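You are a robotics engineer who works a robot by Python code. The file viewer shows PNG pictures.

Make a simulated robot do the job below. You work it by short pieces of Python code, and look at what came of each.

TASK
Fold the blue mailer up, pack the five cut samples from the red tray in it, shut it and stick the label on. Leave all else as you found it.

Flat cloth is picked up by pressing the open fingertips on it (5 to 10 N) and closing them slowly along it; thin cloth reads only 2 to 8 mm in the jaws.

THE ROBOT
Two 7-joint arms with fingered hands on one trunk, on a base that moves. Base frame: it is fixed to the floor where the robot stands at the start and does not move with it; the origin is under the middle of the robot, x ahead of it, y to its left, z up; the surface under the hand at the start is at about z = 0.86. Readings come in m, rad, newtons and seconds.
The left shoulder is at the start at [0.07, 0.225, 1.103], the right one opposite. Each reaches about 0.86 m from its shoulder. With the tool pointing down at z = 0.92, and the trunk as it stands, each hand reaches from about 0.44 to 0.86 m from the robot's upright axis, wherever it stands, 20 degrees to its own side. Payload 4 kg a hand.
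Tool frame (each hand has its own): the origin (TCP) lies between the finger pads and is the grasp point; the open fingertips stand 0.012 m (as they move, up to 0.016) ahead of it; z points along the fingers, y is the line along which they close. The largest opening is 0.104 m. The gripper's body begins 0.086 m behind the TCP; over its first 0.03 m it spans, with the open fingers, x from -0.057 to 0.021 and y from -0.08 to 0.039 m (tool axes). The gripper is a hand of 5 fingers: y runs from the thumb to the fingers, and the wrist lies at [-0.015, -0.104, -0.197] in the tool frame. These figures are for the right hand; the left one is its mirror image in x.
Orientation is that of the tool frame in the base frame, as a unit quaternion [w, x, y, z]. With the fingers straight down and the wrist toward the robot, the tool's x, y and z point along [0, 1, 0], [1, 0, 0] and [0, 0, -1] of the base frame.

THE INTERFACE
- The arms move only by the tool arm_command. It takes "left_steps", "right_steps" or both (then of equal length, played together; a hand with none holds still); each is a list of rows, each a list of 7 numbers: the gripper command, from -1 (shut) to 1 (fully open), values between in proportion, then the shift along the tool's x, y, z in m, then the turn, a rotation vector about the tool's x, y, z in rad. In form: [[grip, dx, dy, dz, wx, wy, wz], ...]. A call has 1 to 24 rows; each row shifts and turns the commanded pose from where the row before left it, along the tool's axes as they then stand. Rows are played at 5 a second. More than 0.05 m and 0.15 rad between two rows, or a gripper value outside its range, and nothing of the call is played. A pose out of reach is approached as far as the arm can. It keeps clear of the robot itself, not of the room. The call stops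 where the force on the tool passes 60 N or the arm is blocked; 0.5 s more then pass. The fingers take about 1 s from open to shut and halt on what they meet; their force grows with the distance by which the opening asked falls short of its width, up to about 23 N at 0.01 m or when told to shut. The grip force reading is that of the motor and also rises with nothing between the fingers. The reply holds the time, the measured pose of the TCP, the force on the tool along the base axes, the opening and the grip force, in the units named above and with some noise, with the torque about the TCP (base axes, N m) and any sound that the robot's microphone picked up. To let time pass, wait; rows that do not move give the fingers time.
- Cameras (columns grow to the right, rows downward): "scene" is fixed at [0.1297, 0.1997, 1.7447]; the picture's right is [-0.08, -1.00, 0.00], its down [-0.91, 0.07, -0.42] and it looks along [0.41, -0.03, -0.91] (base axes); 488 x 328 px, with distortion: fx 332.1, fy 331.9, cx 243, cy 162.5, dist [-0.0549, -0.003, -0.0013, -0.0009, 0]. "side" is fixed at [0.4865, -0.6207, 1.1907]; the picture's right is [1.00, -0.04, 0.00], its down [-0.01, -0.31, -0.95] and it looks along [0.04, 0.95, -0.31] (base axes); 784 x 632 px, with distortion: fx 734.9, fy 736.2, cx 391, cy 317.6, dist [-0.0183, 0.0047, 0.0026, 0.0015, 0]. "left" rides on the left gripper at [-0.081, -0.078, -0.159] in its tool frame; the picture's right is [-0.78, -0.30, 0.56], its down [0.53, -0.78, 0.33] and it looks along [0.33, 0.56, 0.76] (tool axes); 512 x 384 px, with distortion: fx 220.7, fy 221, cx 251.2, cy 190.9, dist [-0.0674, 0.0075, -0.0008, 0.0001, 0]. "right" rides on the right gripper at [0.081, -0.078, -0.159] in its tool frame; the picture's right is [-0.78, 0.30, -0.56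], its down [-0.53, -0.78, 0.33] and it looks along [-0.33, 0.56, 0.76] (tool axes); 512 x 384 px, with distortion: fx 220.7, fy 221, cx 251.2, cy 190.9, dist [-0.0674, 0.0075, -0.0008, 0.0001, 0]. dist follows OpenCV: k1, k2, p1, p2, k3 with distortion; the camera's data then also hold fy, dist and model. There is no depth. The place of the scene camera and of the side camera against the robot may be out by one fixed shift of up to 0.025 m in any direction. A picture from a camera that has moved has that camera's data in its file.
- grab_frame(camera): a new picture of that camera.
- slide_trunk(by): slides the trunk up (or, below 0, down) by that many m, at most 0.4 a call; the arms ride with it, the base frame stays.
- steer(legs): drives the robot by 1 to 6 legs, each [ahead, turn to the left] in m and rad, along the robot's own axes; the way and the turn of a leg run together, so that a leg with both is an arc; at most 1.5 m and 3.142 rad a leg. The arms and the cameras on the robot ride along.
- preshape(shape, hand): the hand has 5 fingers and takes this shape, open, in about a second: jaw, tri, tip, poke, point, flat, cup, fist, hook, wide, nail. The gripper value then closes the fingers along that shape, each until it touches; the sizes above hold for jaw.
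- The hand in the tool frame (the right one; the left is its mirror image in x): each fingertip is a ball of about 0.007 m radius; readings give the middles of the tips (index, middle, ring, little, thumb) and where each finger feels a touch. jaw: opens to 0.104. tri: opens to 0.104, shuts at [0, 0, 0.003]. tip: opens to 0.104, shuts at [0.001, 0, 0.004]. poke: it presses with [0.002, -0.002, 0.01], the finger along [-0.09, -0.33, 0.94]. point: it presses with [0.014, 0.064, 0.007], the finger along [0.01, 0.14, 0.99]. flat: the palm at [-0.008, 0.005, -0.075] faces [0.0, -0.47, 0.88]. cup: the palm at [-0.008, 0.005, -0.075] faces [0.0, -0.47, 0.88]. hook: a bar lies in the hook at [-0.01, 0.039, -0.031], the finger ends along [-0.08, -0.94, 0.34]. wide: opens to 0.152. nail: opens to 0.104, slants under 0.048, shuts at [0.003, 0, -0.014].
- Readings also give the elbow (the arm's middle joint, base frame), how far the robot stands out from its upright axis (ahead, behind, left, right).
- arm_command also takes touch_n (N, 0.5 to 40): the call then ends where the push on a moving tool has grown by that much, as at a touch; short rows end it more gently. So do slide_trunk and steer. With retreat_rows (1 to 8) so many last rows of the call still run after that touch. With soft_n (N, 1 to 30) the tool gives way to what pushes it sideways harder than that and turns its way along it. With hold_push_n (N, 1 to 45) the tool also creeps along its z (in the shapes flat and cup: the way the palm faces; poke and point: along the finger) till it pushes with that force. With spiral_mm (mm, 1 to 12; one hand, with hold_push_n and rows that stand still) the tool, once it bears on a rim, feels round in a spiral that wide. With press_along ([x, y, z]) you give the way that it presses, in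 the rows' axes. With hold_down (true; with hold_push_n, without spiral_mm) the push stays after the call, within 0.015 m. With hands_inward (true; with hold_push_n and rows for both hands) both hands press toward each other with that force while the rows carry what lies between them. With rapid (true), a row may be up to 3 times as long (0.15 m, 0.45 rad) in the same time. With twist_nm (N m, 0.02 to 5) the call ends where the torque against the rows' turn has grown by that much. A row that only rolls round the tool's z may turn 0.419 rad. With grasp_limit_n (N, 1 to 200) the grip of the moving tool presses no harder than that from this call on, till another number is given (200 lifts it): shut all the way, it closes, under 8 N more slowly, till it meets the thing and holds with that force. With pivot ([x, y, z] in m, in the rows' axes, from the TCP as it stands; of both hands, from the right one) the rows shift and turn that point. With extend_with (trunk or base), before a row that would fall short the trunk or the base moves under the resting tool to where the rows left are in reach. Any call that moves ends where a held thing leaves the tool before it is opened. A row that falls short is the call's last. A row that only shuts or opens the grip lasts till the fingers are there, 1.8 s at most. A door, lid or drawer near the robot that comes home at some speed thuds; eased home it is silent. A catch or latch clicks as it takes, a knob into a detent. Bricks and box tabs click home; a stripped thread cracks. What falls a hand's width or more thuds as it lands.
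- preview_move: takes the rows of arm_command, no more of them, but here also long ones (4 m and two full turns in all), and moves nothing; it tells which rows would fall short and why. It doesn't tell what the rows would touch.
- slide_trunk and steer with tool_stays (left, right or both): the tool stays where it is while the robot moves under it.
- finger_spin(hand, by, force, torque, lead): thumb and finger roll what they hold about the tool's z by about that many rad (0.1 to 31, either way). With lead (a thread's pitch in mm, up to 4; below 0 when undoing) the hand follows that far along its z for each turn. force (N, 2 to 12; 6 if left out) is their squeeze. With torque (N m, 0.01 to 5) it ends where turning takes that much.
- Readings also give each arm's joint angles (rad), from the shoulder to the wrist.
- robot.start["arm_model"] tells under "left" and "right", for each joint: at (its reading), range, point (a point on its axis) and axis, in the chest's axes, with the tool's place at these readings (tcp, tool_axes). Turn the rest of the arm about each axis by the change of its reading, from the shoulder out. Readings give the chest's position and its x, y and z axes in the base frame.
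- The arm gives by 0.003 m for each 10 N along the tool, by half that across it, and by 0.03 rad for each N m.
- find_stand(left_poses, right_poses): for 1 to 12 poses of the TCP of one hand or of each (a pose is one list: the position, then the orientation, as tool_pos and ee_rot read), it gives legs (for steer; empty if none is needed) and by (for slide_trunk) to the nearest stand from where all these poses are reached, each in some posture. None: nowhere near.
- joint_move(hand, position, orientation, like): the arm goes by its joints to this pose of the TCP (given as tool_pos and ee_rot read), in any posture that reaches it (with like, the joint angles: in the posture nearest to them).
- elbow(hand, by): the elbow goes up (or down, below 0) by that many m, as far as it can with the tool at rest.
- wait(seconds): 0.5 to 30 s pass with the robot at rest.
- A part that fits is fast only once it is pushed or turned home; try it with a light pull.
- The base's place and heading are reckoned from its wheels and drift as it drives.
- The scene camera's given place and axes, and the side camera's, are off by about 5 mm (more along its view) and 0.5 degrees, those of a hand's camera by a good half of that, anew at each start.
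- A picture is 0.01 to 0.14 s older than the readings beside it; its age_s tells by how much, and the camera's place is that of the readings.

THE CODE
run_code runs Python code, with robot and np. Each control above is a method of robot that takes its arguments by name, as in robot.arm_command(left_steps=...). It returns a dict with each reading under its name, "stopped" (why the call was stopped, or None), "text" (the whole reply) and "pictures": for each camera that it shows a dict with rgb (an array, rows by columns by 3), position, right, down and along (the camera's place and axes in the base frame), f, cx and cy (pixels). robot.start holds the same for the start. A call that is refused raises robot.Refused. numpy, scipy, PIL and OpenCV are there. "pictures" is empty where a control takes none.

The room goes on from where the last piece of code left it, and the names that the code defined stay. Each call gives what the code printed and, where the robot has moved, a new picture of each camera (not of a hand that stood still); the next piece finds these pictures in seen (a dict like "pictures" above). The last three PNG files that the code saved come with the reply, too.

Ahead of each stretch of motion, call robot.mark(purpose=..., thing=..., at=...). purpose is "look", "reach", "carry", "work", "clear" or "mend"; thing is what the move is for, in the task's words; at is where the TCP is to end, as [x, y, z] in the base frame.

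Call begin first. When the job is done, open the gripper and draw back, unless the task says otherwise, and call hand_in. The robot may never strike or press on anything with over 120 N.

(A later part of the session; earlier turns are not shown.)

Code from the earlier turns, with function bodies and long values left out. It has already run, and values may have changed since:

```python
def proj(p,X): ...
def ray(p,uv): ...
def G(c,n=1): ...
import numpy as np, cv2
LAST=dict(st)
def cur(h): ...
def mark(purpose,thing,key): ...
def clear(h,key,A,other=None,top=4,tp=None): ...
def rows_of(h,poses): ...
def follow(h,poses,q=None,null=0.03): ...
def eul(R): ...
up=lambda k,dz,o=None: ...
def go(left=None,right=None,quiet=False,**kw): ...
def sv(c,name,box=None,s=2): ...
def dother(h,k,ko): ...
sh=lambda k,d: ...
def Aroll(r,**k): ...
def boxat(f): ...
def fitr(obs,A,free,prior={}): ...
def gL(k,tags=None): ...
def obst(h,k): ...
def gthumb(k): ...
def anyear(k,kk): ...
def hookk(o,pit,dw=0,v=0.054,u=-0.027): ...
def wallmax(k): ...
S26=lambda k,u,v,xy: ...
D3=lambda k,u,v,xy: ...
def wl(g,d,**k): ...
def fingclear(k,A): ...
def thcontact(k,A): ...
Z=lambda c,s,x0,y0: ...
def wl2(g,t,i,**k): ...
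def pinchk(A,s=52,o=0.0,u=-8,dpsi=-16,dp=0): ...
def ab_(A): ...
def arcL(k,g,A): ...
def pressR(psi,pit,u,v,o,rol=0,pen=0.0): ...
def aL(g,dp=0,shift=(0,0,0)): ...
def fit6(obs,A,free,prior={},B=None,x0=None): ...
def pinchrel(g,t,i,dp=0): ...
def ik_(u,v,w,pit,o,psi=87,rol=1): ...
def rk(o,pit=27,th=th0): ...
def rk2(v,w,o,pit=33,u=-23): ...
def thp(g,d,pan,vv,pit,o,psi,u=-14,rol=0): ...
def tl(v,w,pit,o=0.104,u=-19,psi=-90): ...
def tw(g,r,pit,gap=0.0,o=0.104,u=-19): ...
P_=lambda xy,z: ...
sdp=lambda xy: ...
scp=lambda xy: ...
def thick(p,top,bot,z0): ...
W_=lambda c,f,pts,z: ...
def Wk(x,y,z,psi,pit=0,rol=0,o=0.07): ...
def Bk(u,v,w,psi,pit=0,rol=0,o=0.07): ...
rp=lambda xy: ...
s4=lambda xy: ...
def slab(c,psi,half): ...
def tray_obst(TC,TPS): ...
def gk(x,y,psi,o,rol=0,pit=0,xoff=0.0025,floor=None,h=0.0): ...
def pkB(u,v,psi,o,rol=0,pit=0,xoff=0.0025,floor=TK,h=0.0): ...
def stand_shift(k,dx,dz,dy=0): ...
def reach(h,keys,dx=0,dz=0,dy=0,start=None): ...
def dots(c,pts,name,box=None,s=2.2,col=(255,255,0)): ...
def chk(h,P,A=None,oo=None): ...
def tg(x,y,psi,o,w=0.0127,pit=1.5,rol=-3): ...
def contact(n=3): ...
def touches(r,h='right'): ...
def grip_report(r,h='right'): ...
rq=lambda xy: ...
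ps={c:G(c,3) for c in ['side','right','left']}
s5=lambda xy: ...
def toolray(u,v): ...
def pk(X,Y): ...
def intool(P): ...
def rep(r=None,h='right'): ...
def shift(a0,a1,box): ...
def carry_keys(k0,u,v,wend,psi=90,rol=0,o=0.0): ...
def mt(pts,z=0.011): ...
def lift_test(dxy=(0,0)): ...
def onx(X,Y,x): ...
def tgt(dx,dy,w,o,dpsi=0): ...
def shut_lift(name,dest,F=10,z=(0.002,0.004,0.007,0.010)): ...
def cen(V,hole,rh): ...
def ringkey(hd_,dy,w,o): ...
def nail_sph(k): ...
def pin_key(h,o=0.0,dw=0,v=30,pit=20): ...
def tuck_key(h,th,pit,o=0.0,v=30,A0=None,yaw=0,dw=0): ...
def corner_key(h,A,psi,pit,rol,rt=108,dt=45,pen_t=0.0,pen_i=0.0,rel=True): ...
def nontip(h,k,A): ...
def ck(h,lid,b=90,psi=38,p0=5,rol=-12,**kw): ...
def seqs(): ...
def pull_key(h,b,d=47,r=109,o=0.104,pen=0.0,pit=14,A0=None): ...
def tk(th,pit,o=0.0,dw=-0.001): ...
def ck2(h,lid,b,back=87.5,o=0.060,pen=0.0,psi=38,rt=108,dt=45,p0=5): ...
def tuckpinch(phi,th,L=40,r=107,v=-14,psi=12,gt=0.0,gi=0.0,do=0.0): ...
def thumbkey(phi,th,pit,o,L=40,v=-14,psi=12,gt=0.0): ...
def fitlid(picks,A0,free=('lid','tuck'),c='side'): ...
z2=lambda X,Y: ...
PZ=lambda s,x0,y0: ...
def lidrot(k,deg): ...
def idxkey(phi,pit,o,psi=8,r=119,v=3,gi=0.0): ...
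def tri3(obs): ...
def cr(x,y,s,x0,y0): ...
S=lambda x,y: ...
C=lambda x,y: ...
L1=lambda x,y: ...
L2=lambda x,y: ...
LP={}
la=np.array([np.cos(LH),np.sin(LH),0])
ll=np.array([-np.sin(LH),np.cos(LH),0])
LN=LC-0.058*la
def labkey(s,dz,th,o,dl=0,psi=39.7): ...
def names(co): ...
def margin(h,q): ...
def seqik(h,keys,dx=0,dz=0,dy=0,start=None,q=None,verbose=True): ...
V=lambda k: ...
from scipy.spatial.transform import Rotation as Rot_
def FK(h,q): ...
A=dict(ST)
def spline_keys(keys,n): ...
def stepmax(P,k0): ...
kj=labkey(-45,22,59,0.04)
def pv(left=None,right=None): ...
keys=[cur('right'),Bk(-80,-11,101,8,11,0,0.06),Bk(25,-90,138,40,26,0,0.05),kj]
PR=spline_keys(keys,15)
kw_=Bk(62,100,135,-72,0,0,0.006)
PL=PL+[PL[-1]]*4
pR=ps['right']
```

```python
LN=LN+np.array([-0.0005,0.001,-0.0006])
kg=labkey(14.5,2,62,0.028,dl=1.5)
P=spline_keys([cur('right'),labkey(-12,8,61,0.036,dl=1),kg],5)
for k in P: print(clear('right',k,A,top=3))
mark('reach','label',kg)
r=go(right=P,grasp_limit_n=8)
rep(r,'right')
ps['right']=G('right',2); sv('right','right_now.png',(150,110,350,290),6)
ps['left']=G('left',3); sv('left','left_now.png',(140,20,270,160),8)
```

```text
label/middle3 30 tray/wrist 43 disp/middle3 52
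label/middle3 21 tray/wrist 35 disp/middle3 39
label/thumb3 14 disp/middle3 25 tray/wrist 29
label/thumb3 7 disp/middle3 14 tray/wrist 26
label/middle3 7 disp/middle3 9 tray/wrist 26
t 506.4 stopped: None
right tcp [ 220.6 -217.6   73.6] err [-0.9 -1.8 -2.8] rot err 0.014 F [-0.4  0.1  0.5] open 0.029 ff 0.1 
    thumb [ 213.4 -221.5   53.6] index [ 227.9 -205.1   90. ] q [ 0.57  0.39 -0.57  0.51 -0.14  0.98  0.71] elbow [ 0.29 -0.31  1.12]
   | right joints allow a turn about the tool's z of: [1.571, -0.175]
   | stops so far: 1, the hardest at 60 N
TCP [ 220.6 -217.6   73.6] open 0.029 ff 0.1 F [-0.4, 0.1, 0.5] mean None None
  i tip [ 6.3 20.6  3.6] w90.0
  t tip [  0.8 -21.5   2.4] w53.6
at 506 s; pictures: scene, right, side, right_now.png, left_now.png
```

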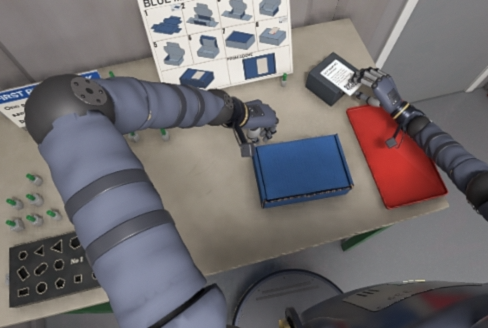

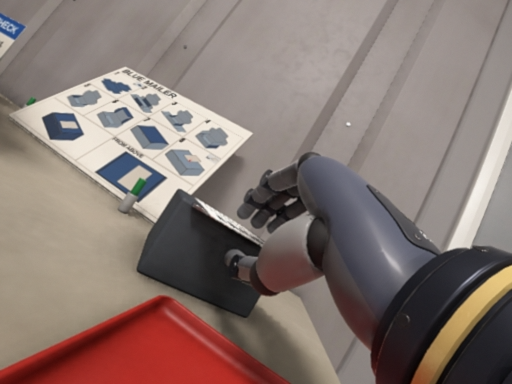

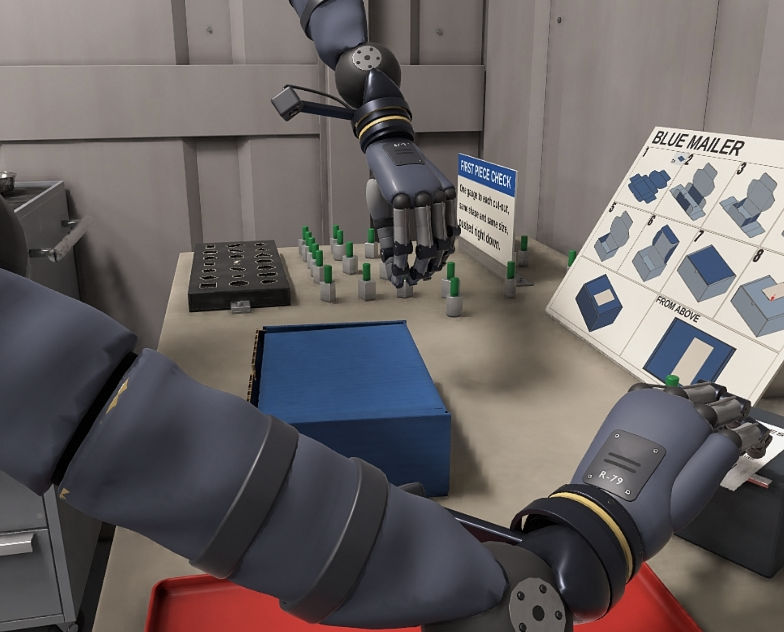

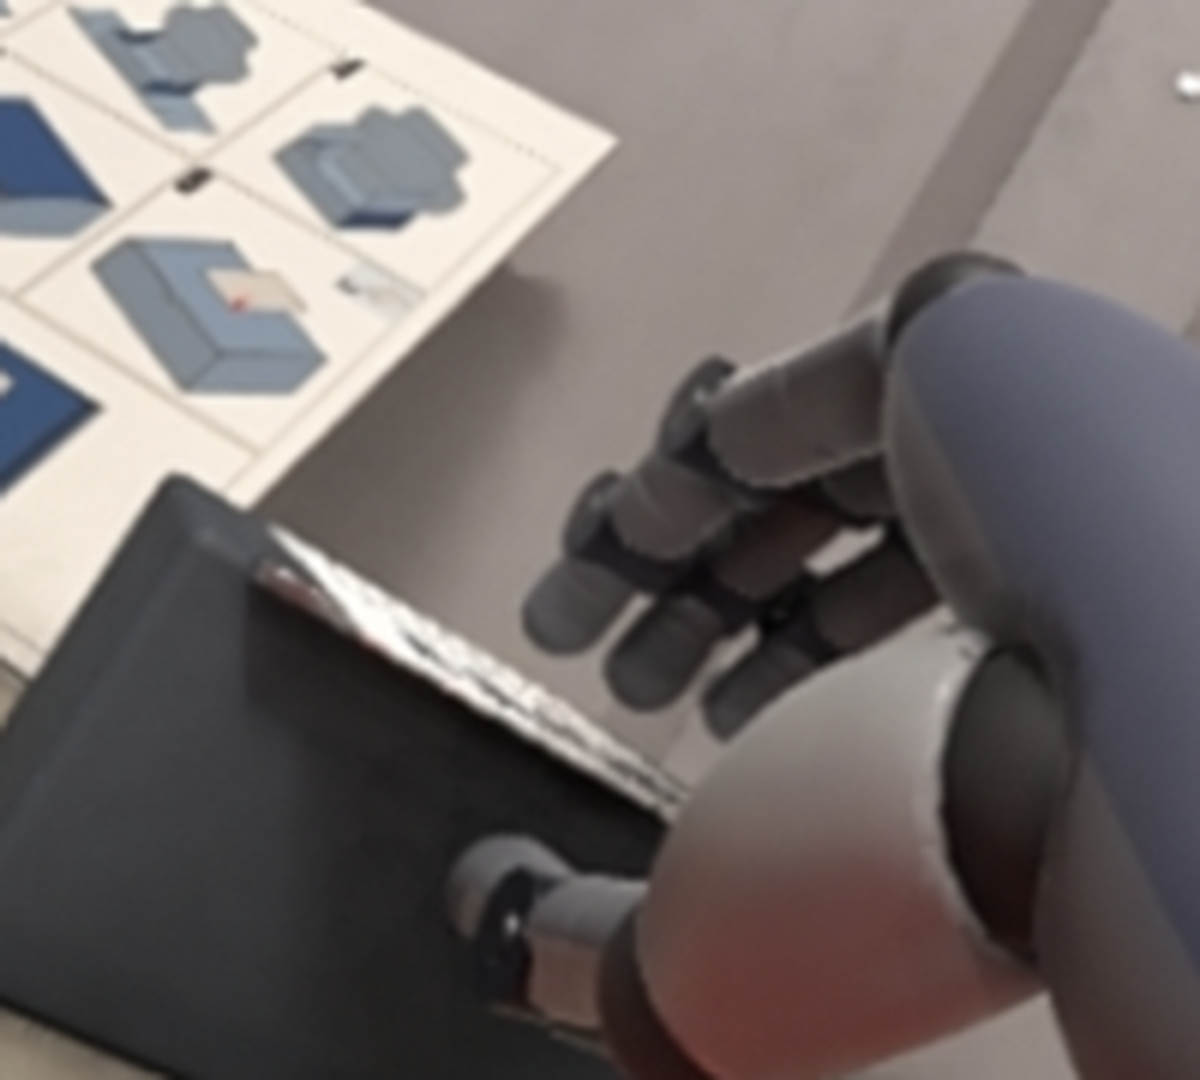

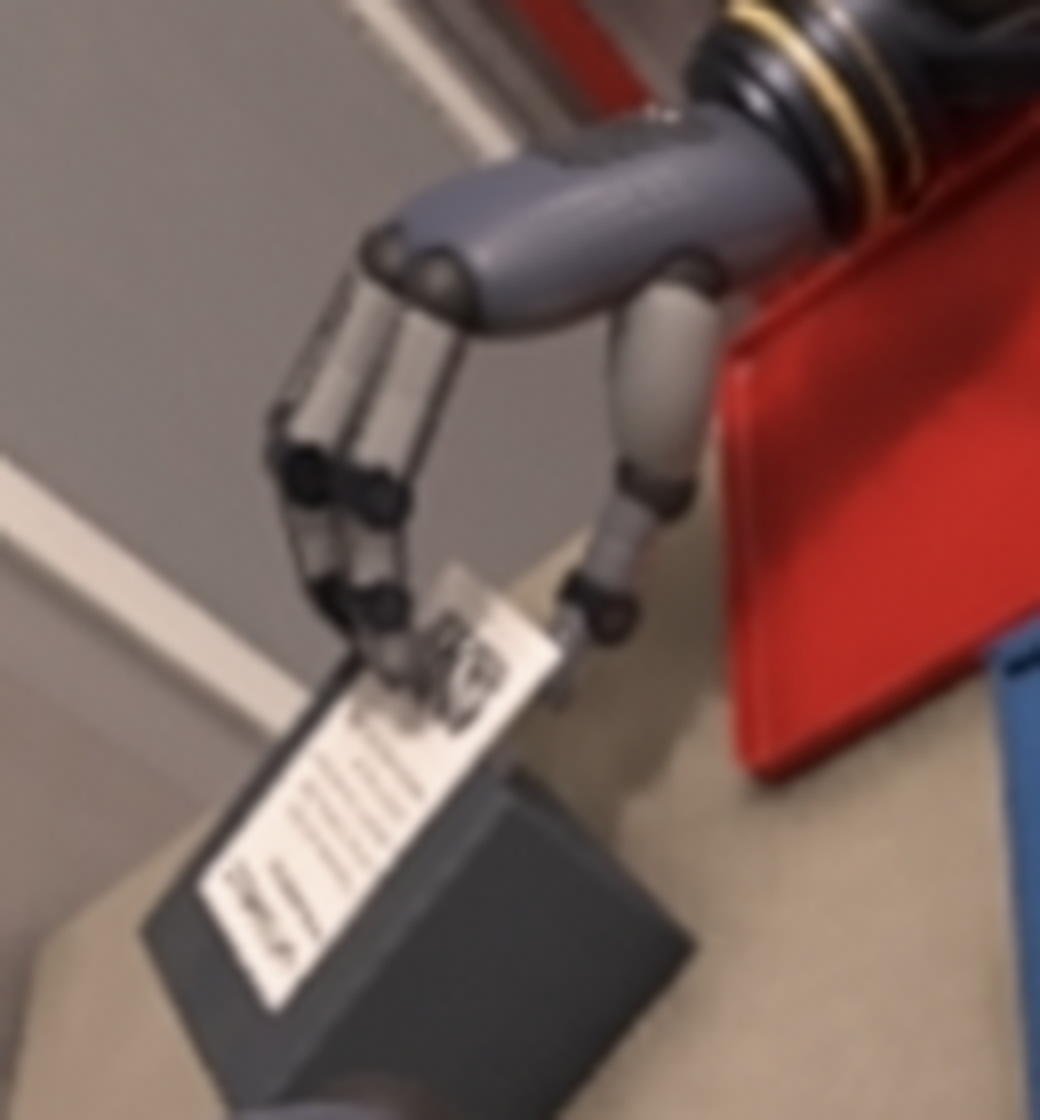

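```python
kg2=labkey(15.5,4.6,62,0.0,dl=2)
mark('reach','label',kg2)
r=go(right=[up(kg2,0,0.012),kg2,kg2,kg2,kg2,kg2])
rep(r,'right')
ps['right']=G('right',2); sv('right','right_now.png',(150,110,350,290),6)
ps['left']=G('left',3); sv('left','left_now.png',(140,20,270,160),8)
```

```text
t 508.8 stopped: None
right tcp [ 223.5 -217.6   79.2] err [ 1.4 -2.7  0.2] rot err 0.006 F [ 1.7 -0.1  4. ] open 0.0022 ff 7.6 
    thumb [ 221.8 -219.4   70.9] index [ 224.1 -208.6   82. ] q [ 0.56  0.4  -0.57  0.54 -0.13  0.96  0.71] elbow [ 0.28 -0.31  1.12]
   | left_mean force: [0.04, -0.28, 0.14]
   | right_mean force: [0.79, 0.25, 3.29]
   | right_touch: [[0.0074, 0.0013, 0.0058], [-0.011, 0.0004, 0.0072], [-0.0266, -0.0017, 0.002], -, [0.0011, -0.005, -0.0043]]
   | right joints allow a turn about the tool's z of: [1.571, -0.175]
   | stops so far: 1, the hardest at 60 N
TCP [ 223.5 -217.6   79.2] open 0.0022 ff 7.6 F [1.7, 0.1, 4.0] mean [0.79, 0.25, 3.29] None
  i tip [7.1 5.1 3.6] w82.0 touch [7.4 1.3 5.8] w77.6 ang 85 r4.4
  m tip [-11.5   5.4   4.2] w81.9 touch [-11.    0.4   7.2] w76.1 ang 84 r5.9
  r tip [-28.4   4.5  -0.5] w83.3 touch [-26.6  -1.7   2. ] w76.7 ang 74 r6.9
  t tip [-0.6 -8.4  1.8] w70.9 touch [ 1.1 -5.  -4.3] w76.8 ang -55 r7.2
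at 509 s; pictures: scene, right, side, right_now.png, left_now.png
```

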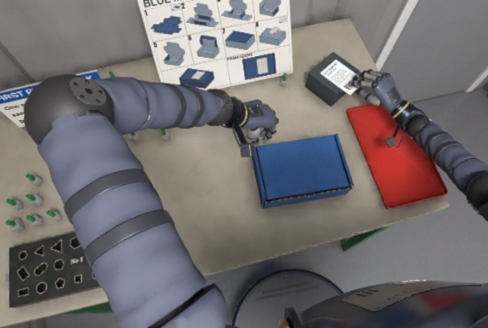

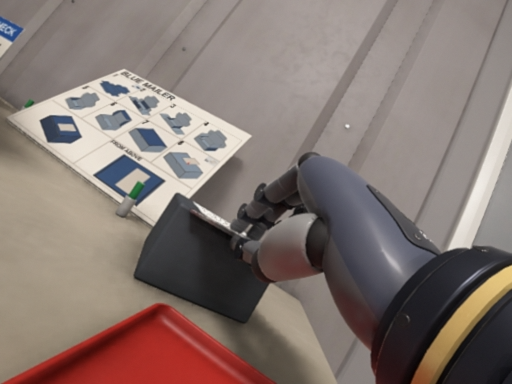

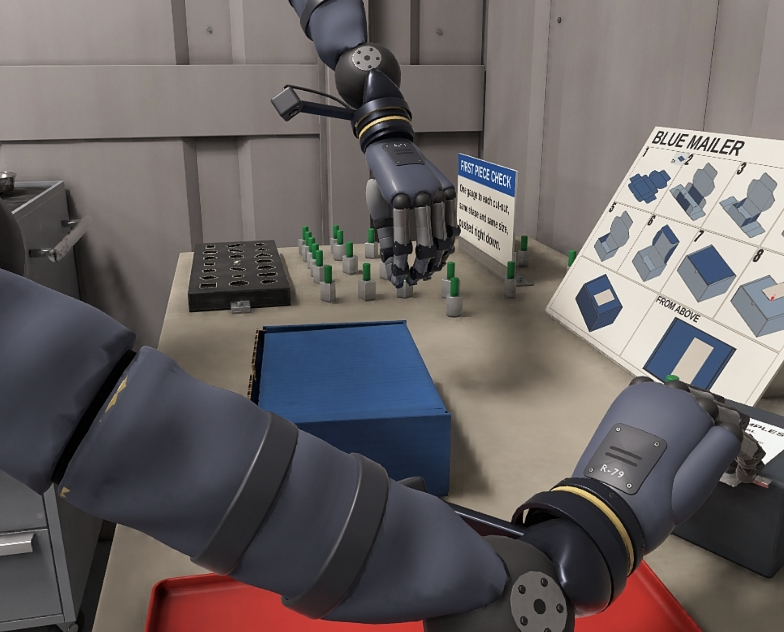

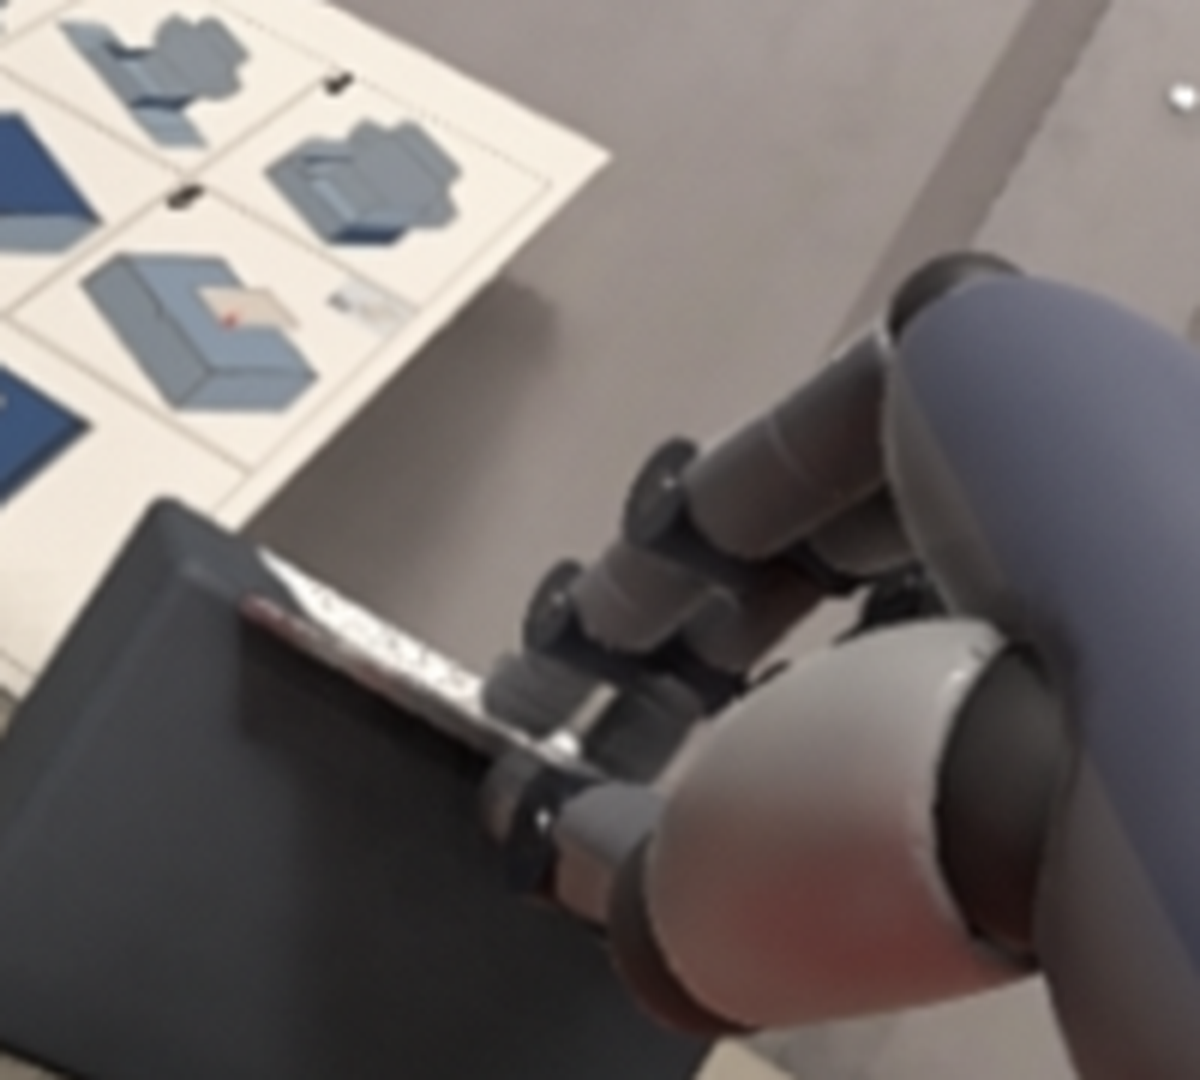

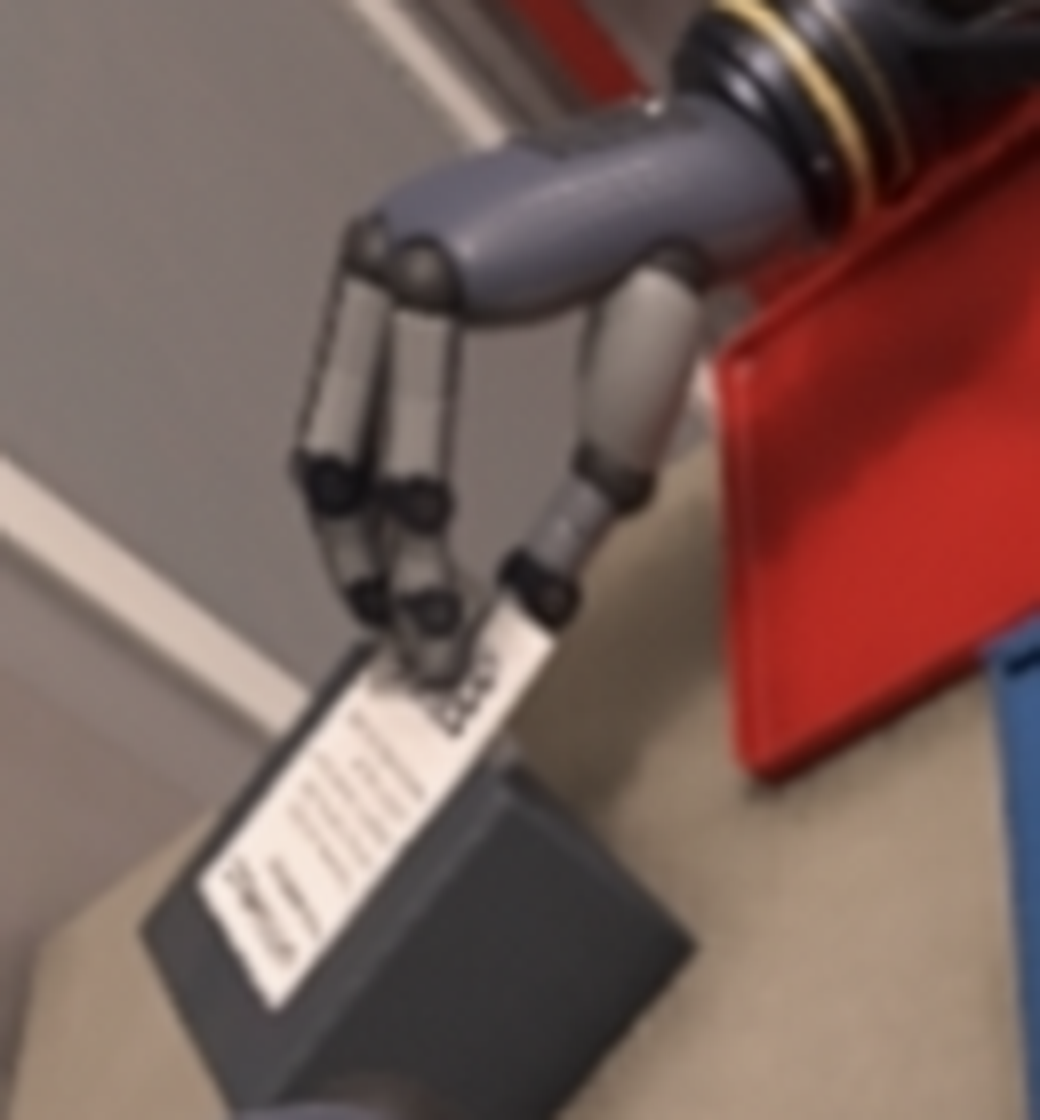

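```python
P=[labkey(15.5+f_,4.6+h_,62,0.0,dl=2) for f_,h_ in [(1,7),(3.5,15),(6.5,24),(9.5,33)]]
mark('work','label',P[-1])
r=go(right=P)
rep(r,'right')
ps['right']=G('right',2); sv('right','right_now.png',(130,110,350,310),5)
ps['left']=G('left',3); sv('left','left_now.png',(140,20,270,160),8)
```

```text
t 510.1 stopped: None
right tcp [ 229.9 -210.9  109.4] err [-0.  -1.5 -2.6] rot err 0.014 F [ 0.5 -0.7 -0.7] open 0.0021 ff 7.7 
    thumb [ 228.1 -212.3  102.2] index [ 230.4 -201.4  111.4] q [ 0.53  0.46 -0.57  0.75 -0.13  0.81  0.77] elbow [ 0.27 -0.33  1.12]
   | right_touch: [[0.0074, -0.0012, 0.0029], [-0.0107, -0.0008, 0.0017], -, -, [0.0012, -0.0025, 0.0035]]
   | right joints allow a turn about the tool's z of: [1.571, -0.698]
   | stops so far: 1, the hardest at 60 N
TCP [ 229.9 -210.9  109.4] open 0.0021 ff 7.7 F [0.6, -0.6, -0.7] mean None None
  i tip [7.6 4.5 4.2] w111.4 touch [ 7.4 -1.2  2.9] w107.0 ang 48 r5.8
  m tip [-11.1   4.    2.7] w111.5 touch [-10.7  -0.8   1.7] w107.8 ang 49 r4.9
  t tip [-0.2 -7.4  1.5] w102.2 touch [ 1.2 -2.5  3.5] w105.5 ang -38 r5.5
at 510 s; pictures: scene, right, side, right_now.png, left_now.png
```

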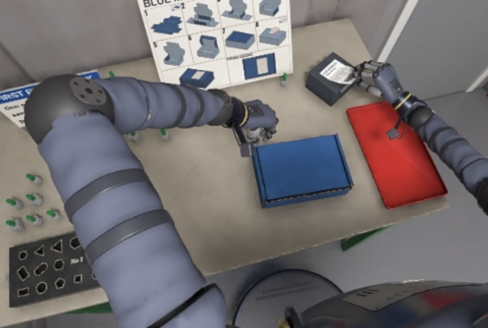

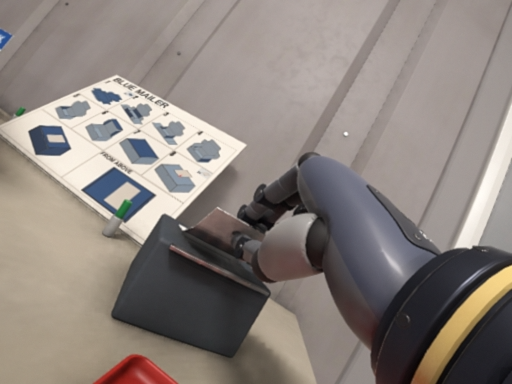

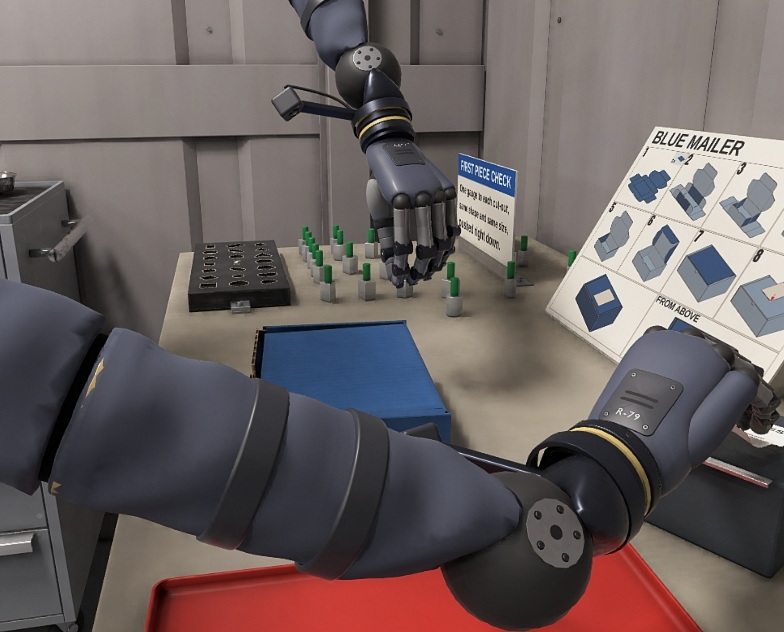

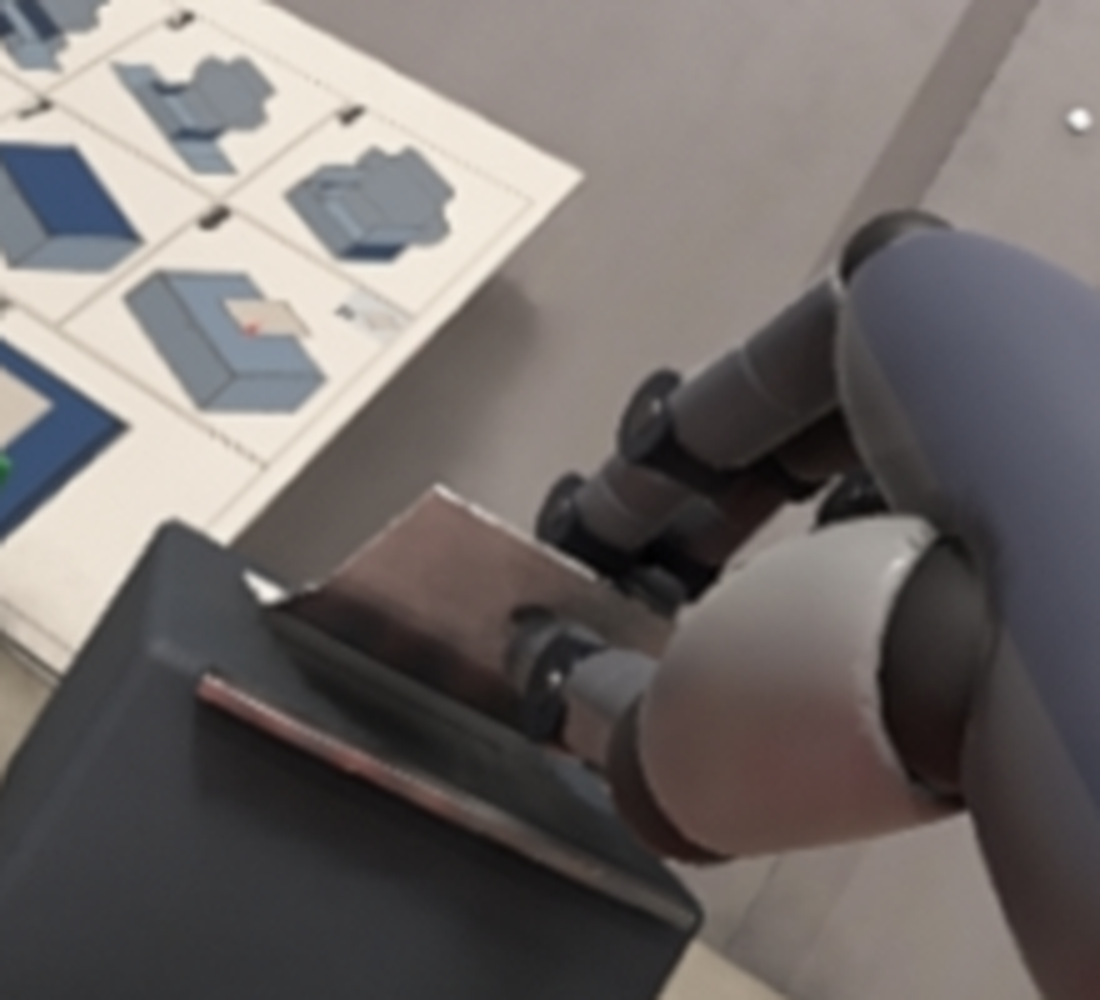

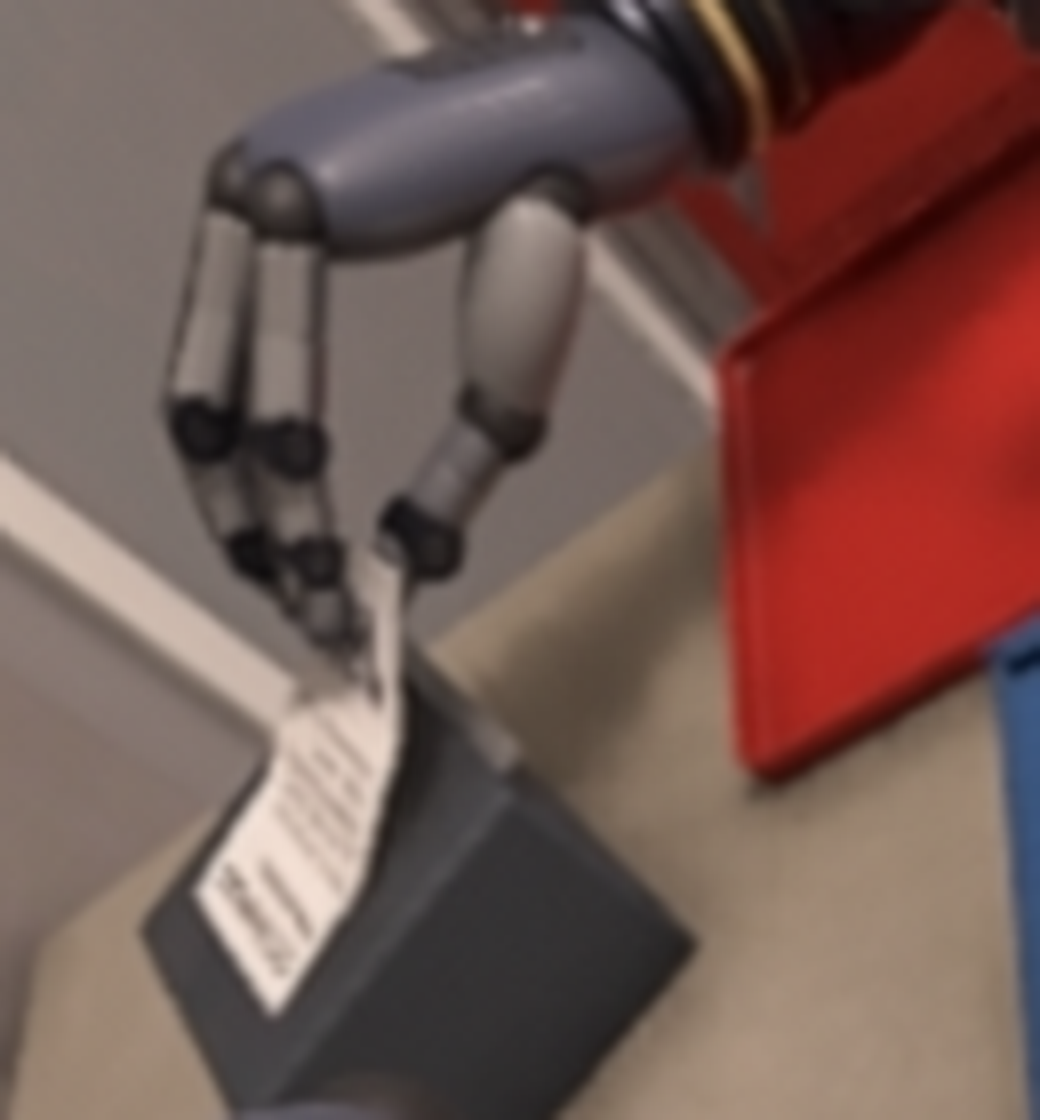

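```python
P=[labkey(15.5+f_,4.6+h_,th,0.0,dl=2+l_) for f_,h_,th,l_ in [(14,43,62,0),(20,54,62,0),(27,66,62.5,0),(32,79,63.5,1),(33,92,65,4),(31,102,66,9)]]
mark('work','label',P[-1])
r=go(right=P)
rep(r,'right')
ps['right']=G('right',2); sv('right','right_now.png',(110,130,330,330),5)
ps['left']=G('left',3); sv('left','left_now.png',(110,20,270,180),7)
ps['side']=G('side',2); sv('side','side_now.png',(560,240,784,480),4)
```

```text
t 511.7 stopped: None
right tcp [ 243.4 -191.2  178.1] err [ 0.8 -1.3 -2.9] rot err 0.011 F [ 0.1 -0.   0.4] open 0.0021 ff 7.8 
    thumb [ 242.1 -192.3  170.7] index [ 243.8 -181.7  180.4] q [ 0.51  0.5  -0.55  0.98 -0.12  0.67  0.79] elbow [ 0.26 -0.34  1.12]
   | right_touch: [[0.0069, -0.001, 0.0027], [-0.0112, -0.0016, 0.0018], -, -, [0.0011, -0.0017, 0.0032]]
   | right joints allow a turn about the tool's z of: [1.396, -4.189]
   | stops so far: 1, the hardest at 60 N
TCP [ 243.4 -191.2  178.1] open 0.0021 ff 7.8 F [0.1, 0.0, 0.4] mean None None
  i tip [7.6 4.5 4.2] w180.4 touch [ 6.9 -1.   2.7] w176.1 ang 50 r5.7
  m tip [-11.1   4.    2.7] w180.6 touch [-11.2  -1.6   1.8] w175.9 ang 56 r5.7
  t tip [-0.2 -7.4  1.5] w170.7 touch [ 1.1 -1.7  3.2] w175.2 ang -47 r6.1
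at 512 s; pictures: scene, right, side, right_now.png, left_now.png, side_now.png
```

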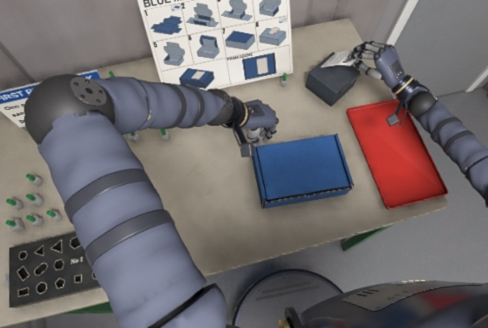

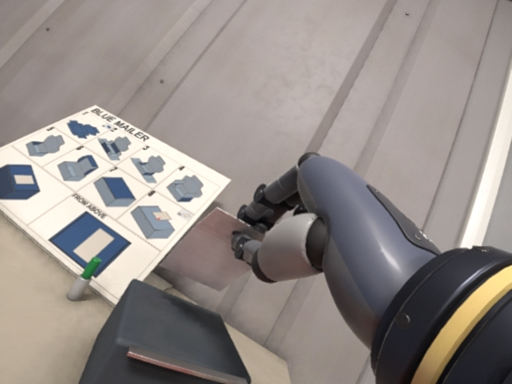

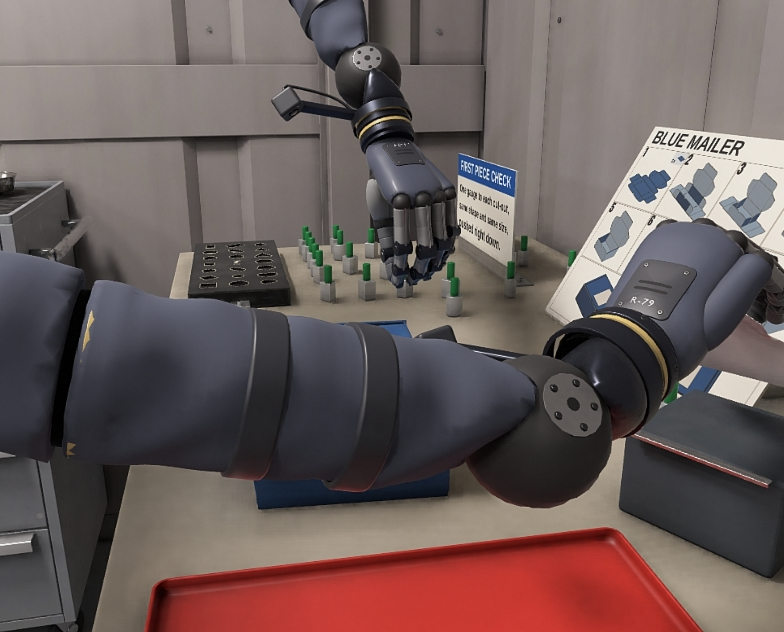

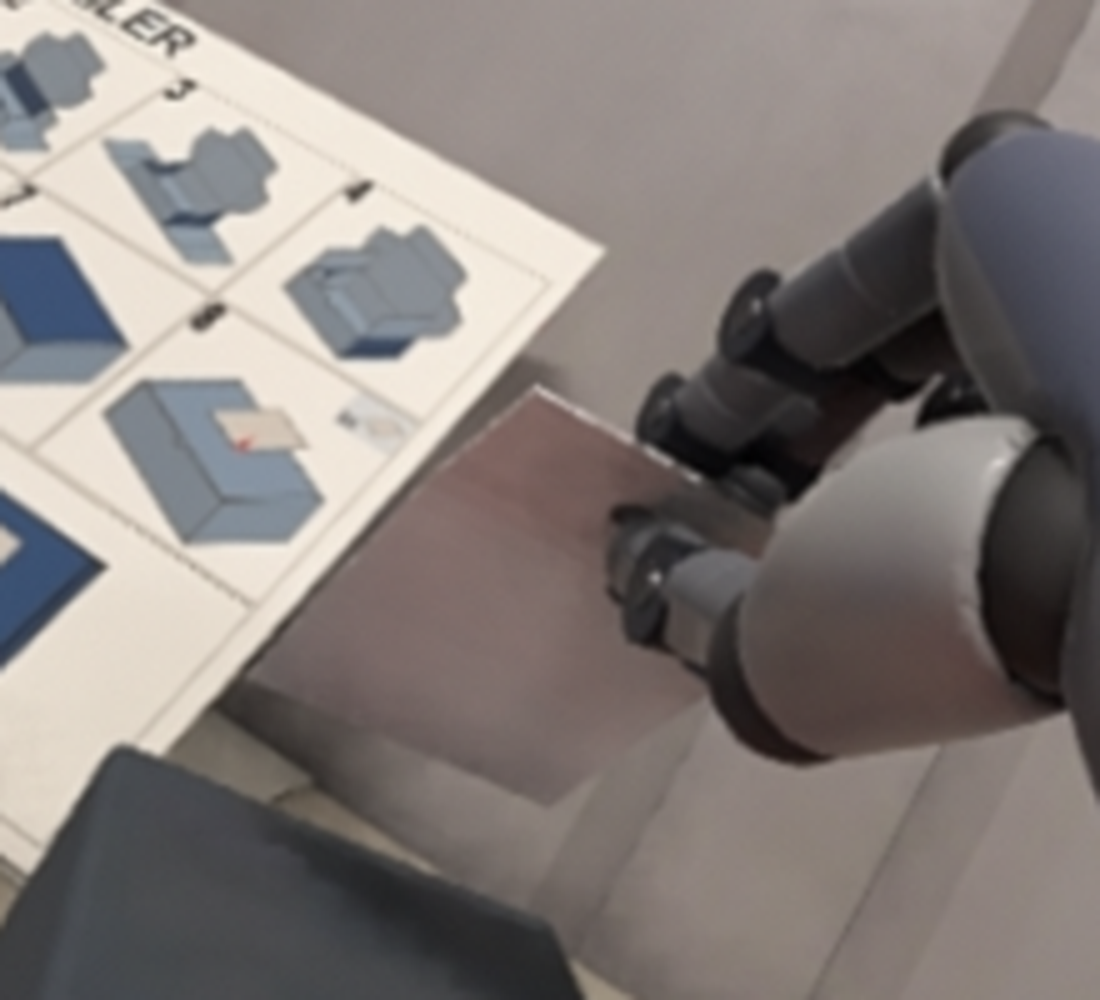

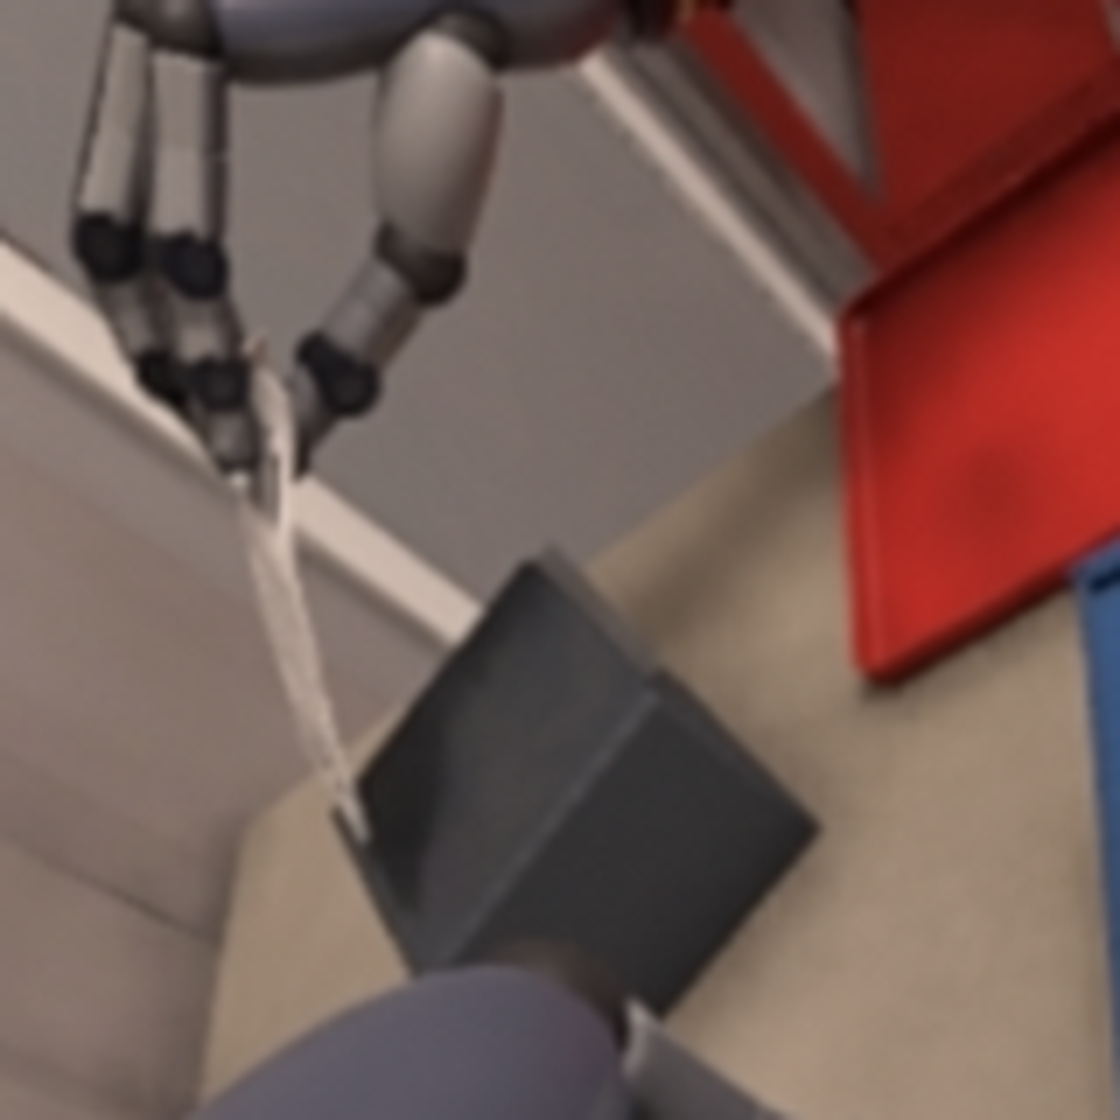

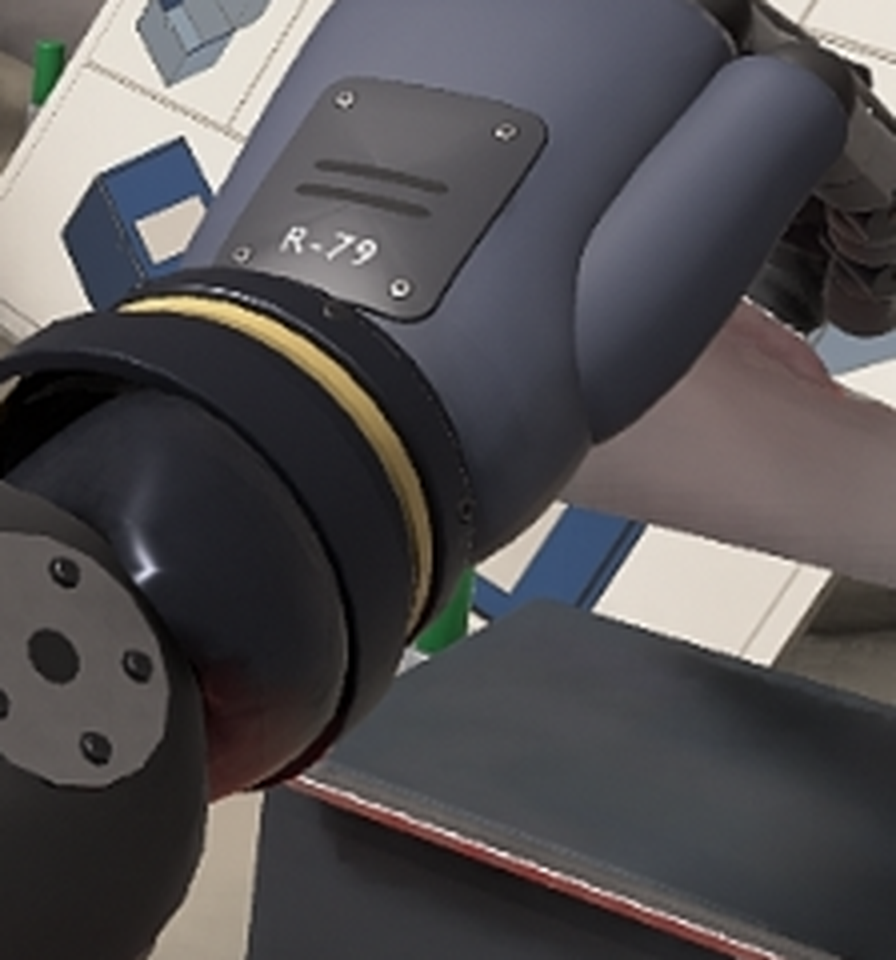

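```python
ps['scene']=G('scene',10); sv('scene','scene_lab.png',(300,25,400,105),11)
Rr=lambda x,y:(ps['right'],cr(x,y,5,110,130))
Lf=lambda x,y:(ps['left'],cr(x,y,7,110,20))
pT=np.array(LAST['right_tool_pos']); q_=LAST['right_ee_rot']; RT=Rot_.from_quat([q_[1],q_[2],q_[3],q_[0]]).as_matrix()
HL={}
for n,o in dict(NL=[Rr(538,386),Lf(272,378)],FL=[Rr(245,680),Lf(366,840)],FR=[Rr(548,806),Lf(335,808)]).items():
    X,e=tri3(o); HL[n]=RT.T@(X-pT); print(n,X.round(4),e,'tool',(HL[n]*1000).round(1),'rel',np.round(1000*np.array([(X-pT)@la,(X-pT)@ll,(X-pT)[2]]),1))
print(np.linalg.norm(HL['FL']-HL['FR']),np.linalg.norm(HL['FL']-HL['NL']))
```

```text
NL [ 0.685  -0.1201  1.0481] [np.float64(2.7), np.float64(2.7)] tool [ 36.1   3.  -16.5] rel [-13.8  36.1   9.7]
FL [ 0.7466 -0.0681  0.967 ] [np.float64(1.0), np.float64(1.0)] tool [ 36.6 -37.   90.6] rel [ 66.9  36.7 -71.4]
FR [ 0.8112 -0.1181  0.9551] [np.float64(8.8), np.float64(8.8)] tool [-43.2 -40.3 111.6] rel [ 84.6 -43.1 -83.3]
0.08259352123043223 0.11433237597265955
at 512 s; pictures: scene_lab.png
```

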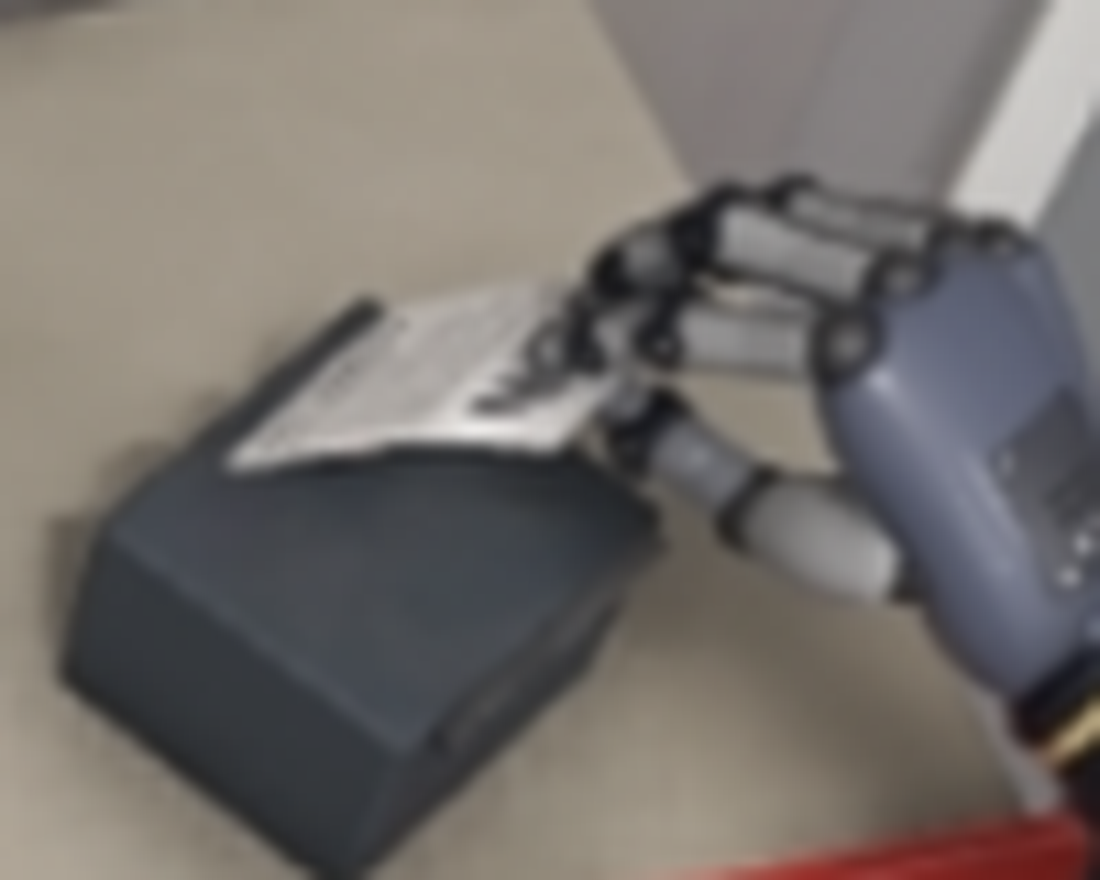

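```python
ps['left']=G('left',4); sv('left','left_now.png',(250,30,480,280),4.5)
sv('scene','scene_now.png',(240,120,365,220),9)
ps['right']=G('right',1)
kh=Bk(-14,-18,165,0,72,0,0.0)
kt=Bk(-14,-18,142,0,72,0,0.0)
ke=Bk(-33,-18,109,0,66,0,0.0)
keys=[cur('right'),Bk(130,-125,185,19,69,0,0.0),kh]
PC=spline_keys(keys,14); print(stepmax(PC,cur('right')))
for o in follow('right',PC+[kt,ke])[::2]: print(o[0].round(2),round(float(o[1]),4))
print(robot.preview_move(right_steps=rows_of('right',PC+[kt,ke]))['text'][:400])
print(clear('right',ke,A,top=4), clear('right',up(ke,0,0.014),A,top=4))
```

```text
(np.float64(0.026424384051835163), 0.053001399043271516)
[ 0.43  0.5  -0.49  1.1  -0.1   0.6   0.74] 0.0
[ 0.25  0.45 -0.37  1.33 -0.08  0.46  0.6 ] 0.0
[ 0.06  0.32 -0.25  1.54 -0.09  0.35  0.43] 0.0
[-0.11  0.14 -0.18  1.68 -0.14  0.32  0.27] 0.0
[-0.26 -0.06 -0.15  1.76 -0.19  0.36  0.1 ] 0.0
[-0.38 -0.21 -0.17  1.77 -0.19  0.46 -0.08] 0.0
[-0.47 -0.29 -0.22  1.75 -0.11  0.57 -0.26] 0.0
[-0.46 -0.27 -0.26  1.64  0.01  0.69 -0.39] 0.0
every row is in reach
right fingertips at the last pose, as now bent (base frame): [[0.432, 0.015, 0.971], [0.433, -0.003, 0.972], [0.431, -0.019, 0.971], [0.422, -0.036, 0.977], [0.426, 0.007, 0.961]]
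lid/thumb2 19 lid/thumb3 19 front/thumb2 19 tuck/thumb2 23 lid/thumb2 13 lid/thumb3 13 front/thumb2 14 tuck/thumb2 17
at 512 s; pictures: scene, side, left_now.png, scene_now.png
```

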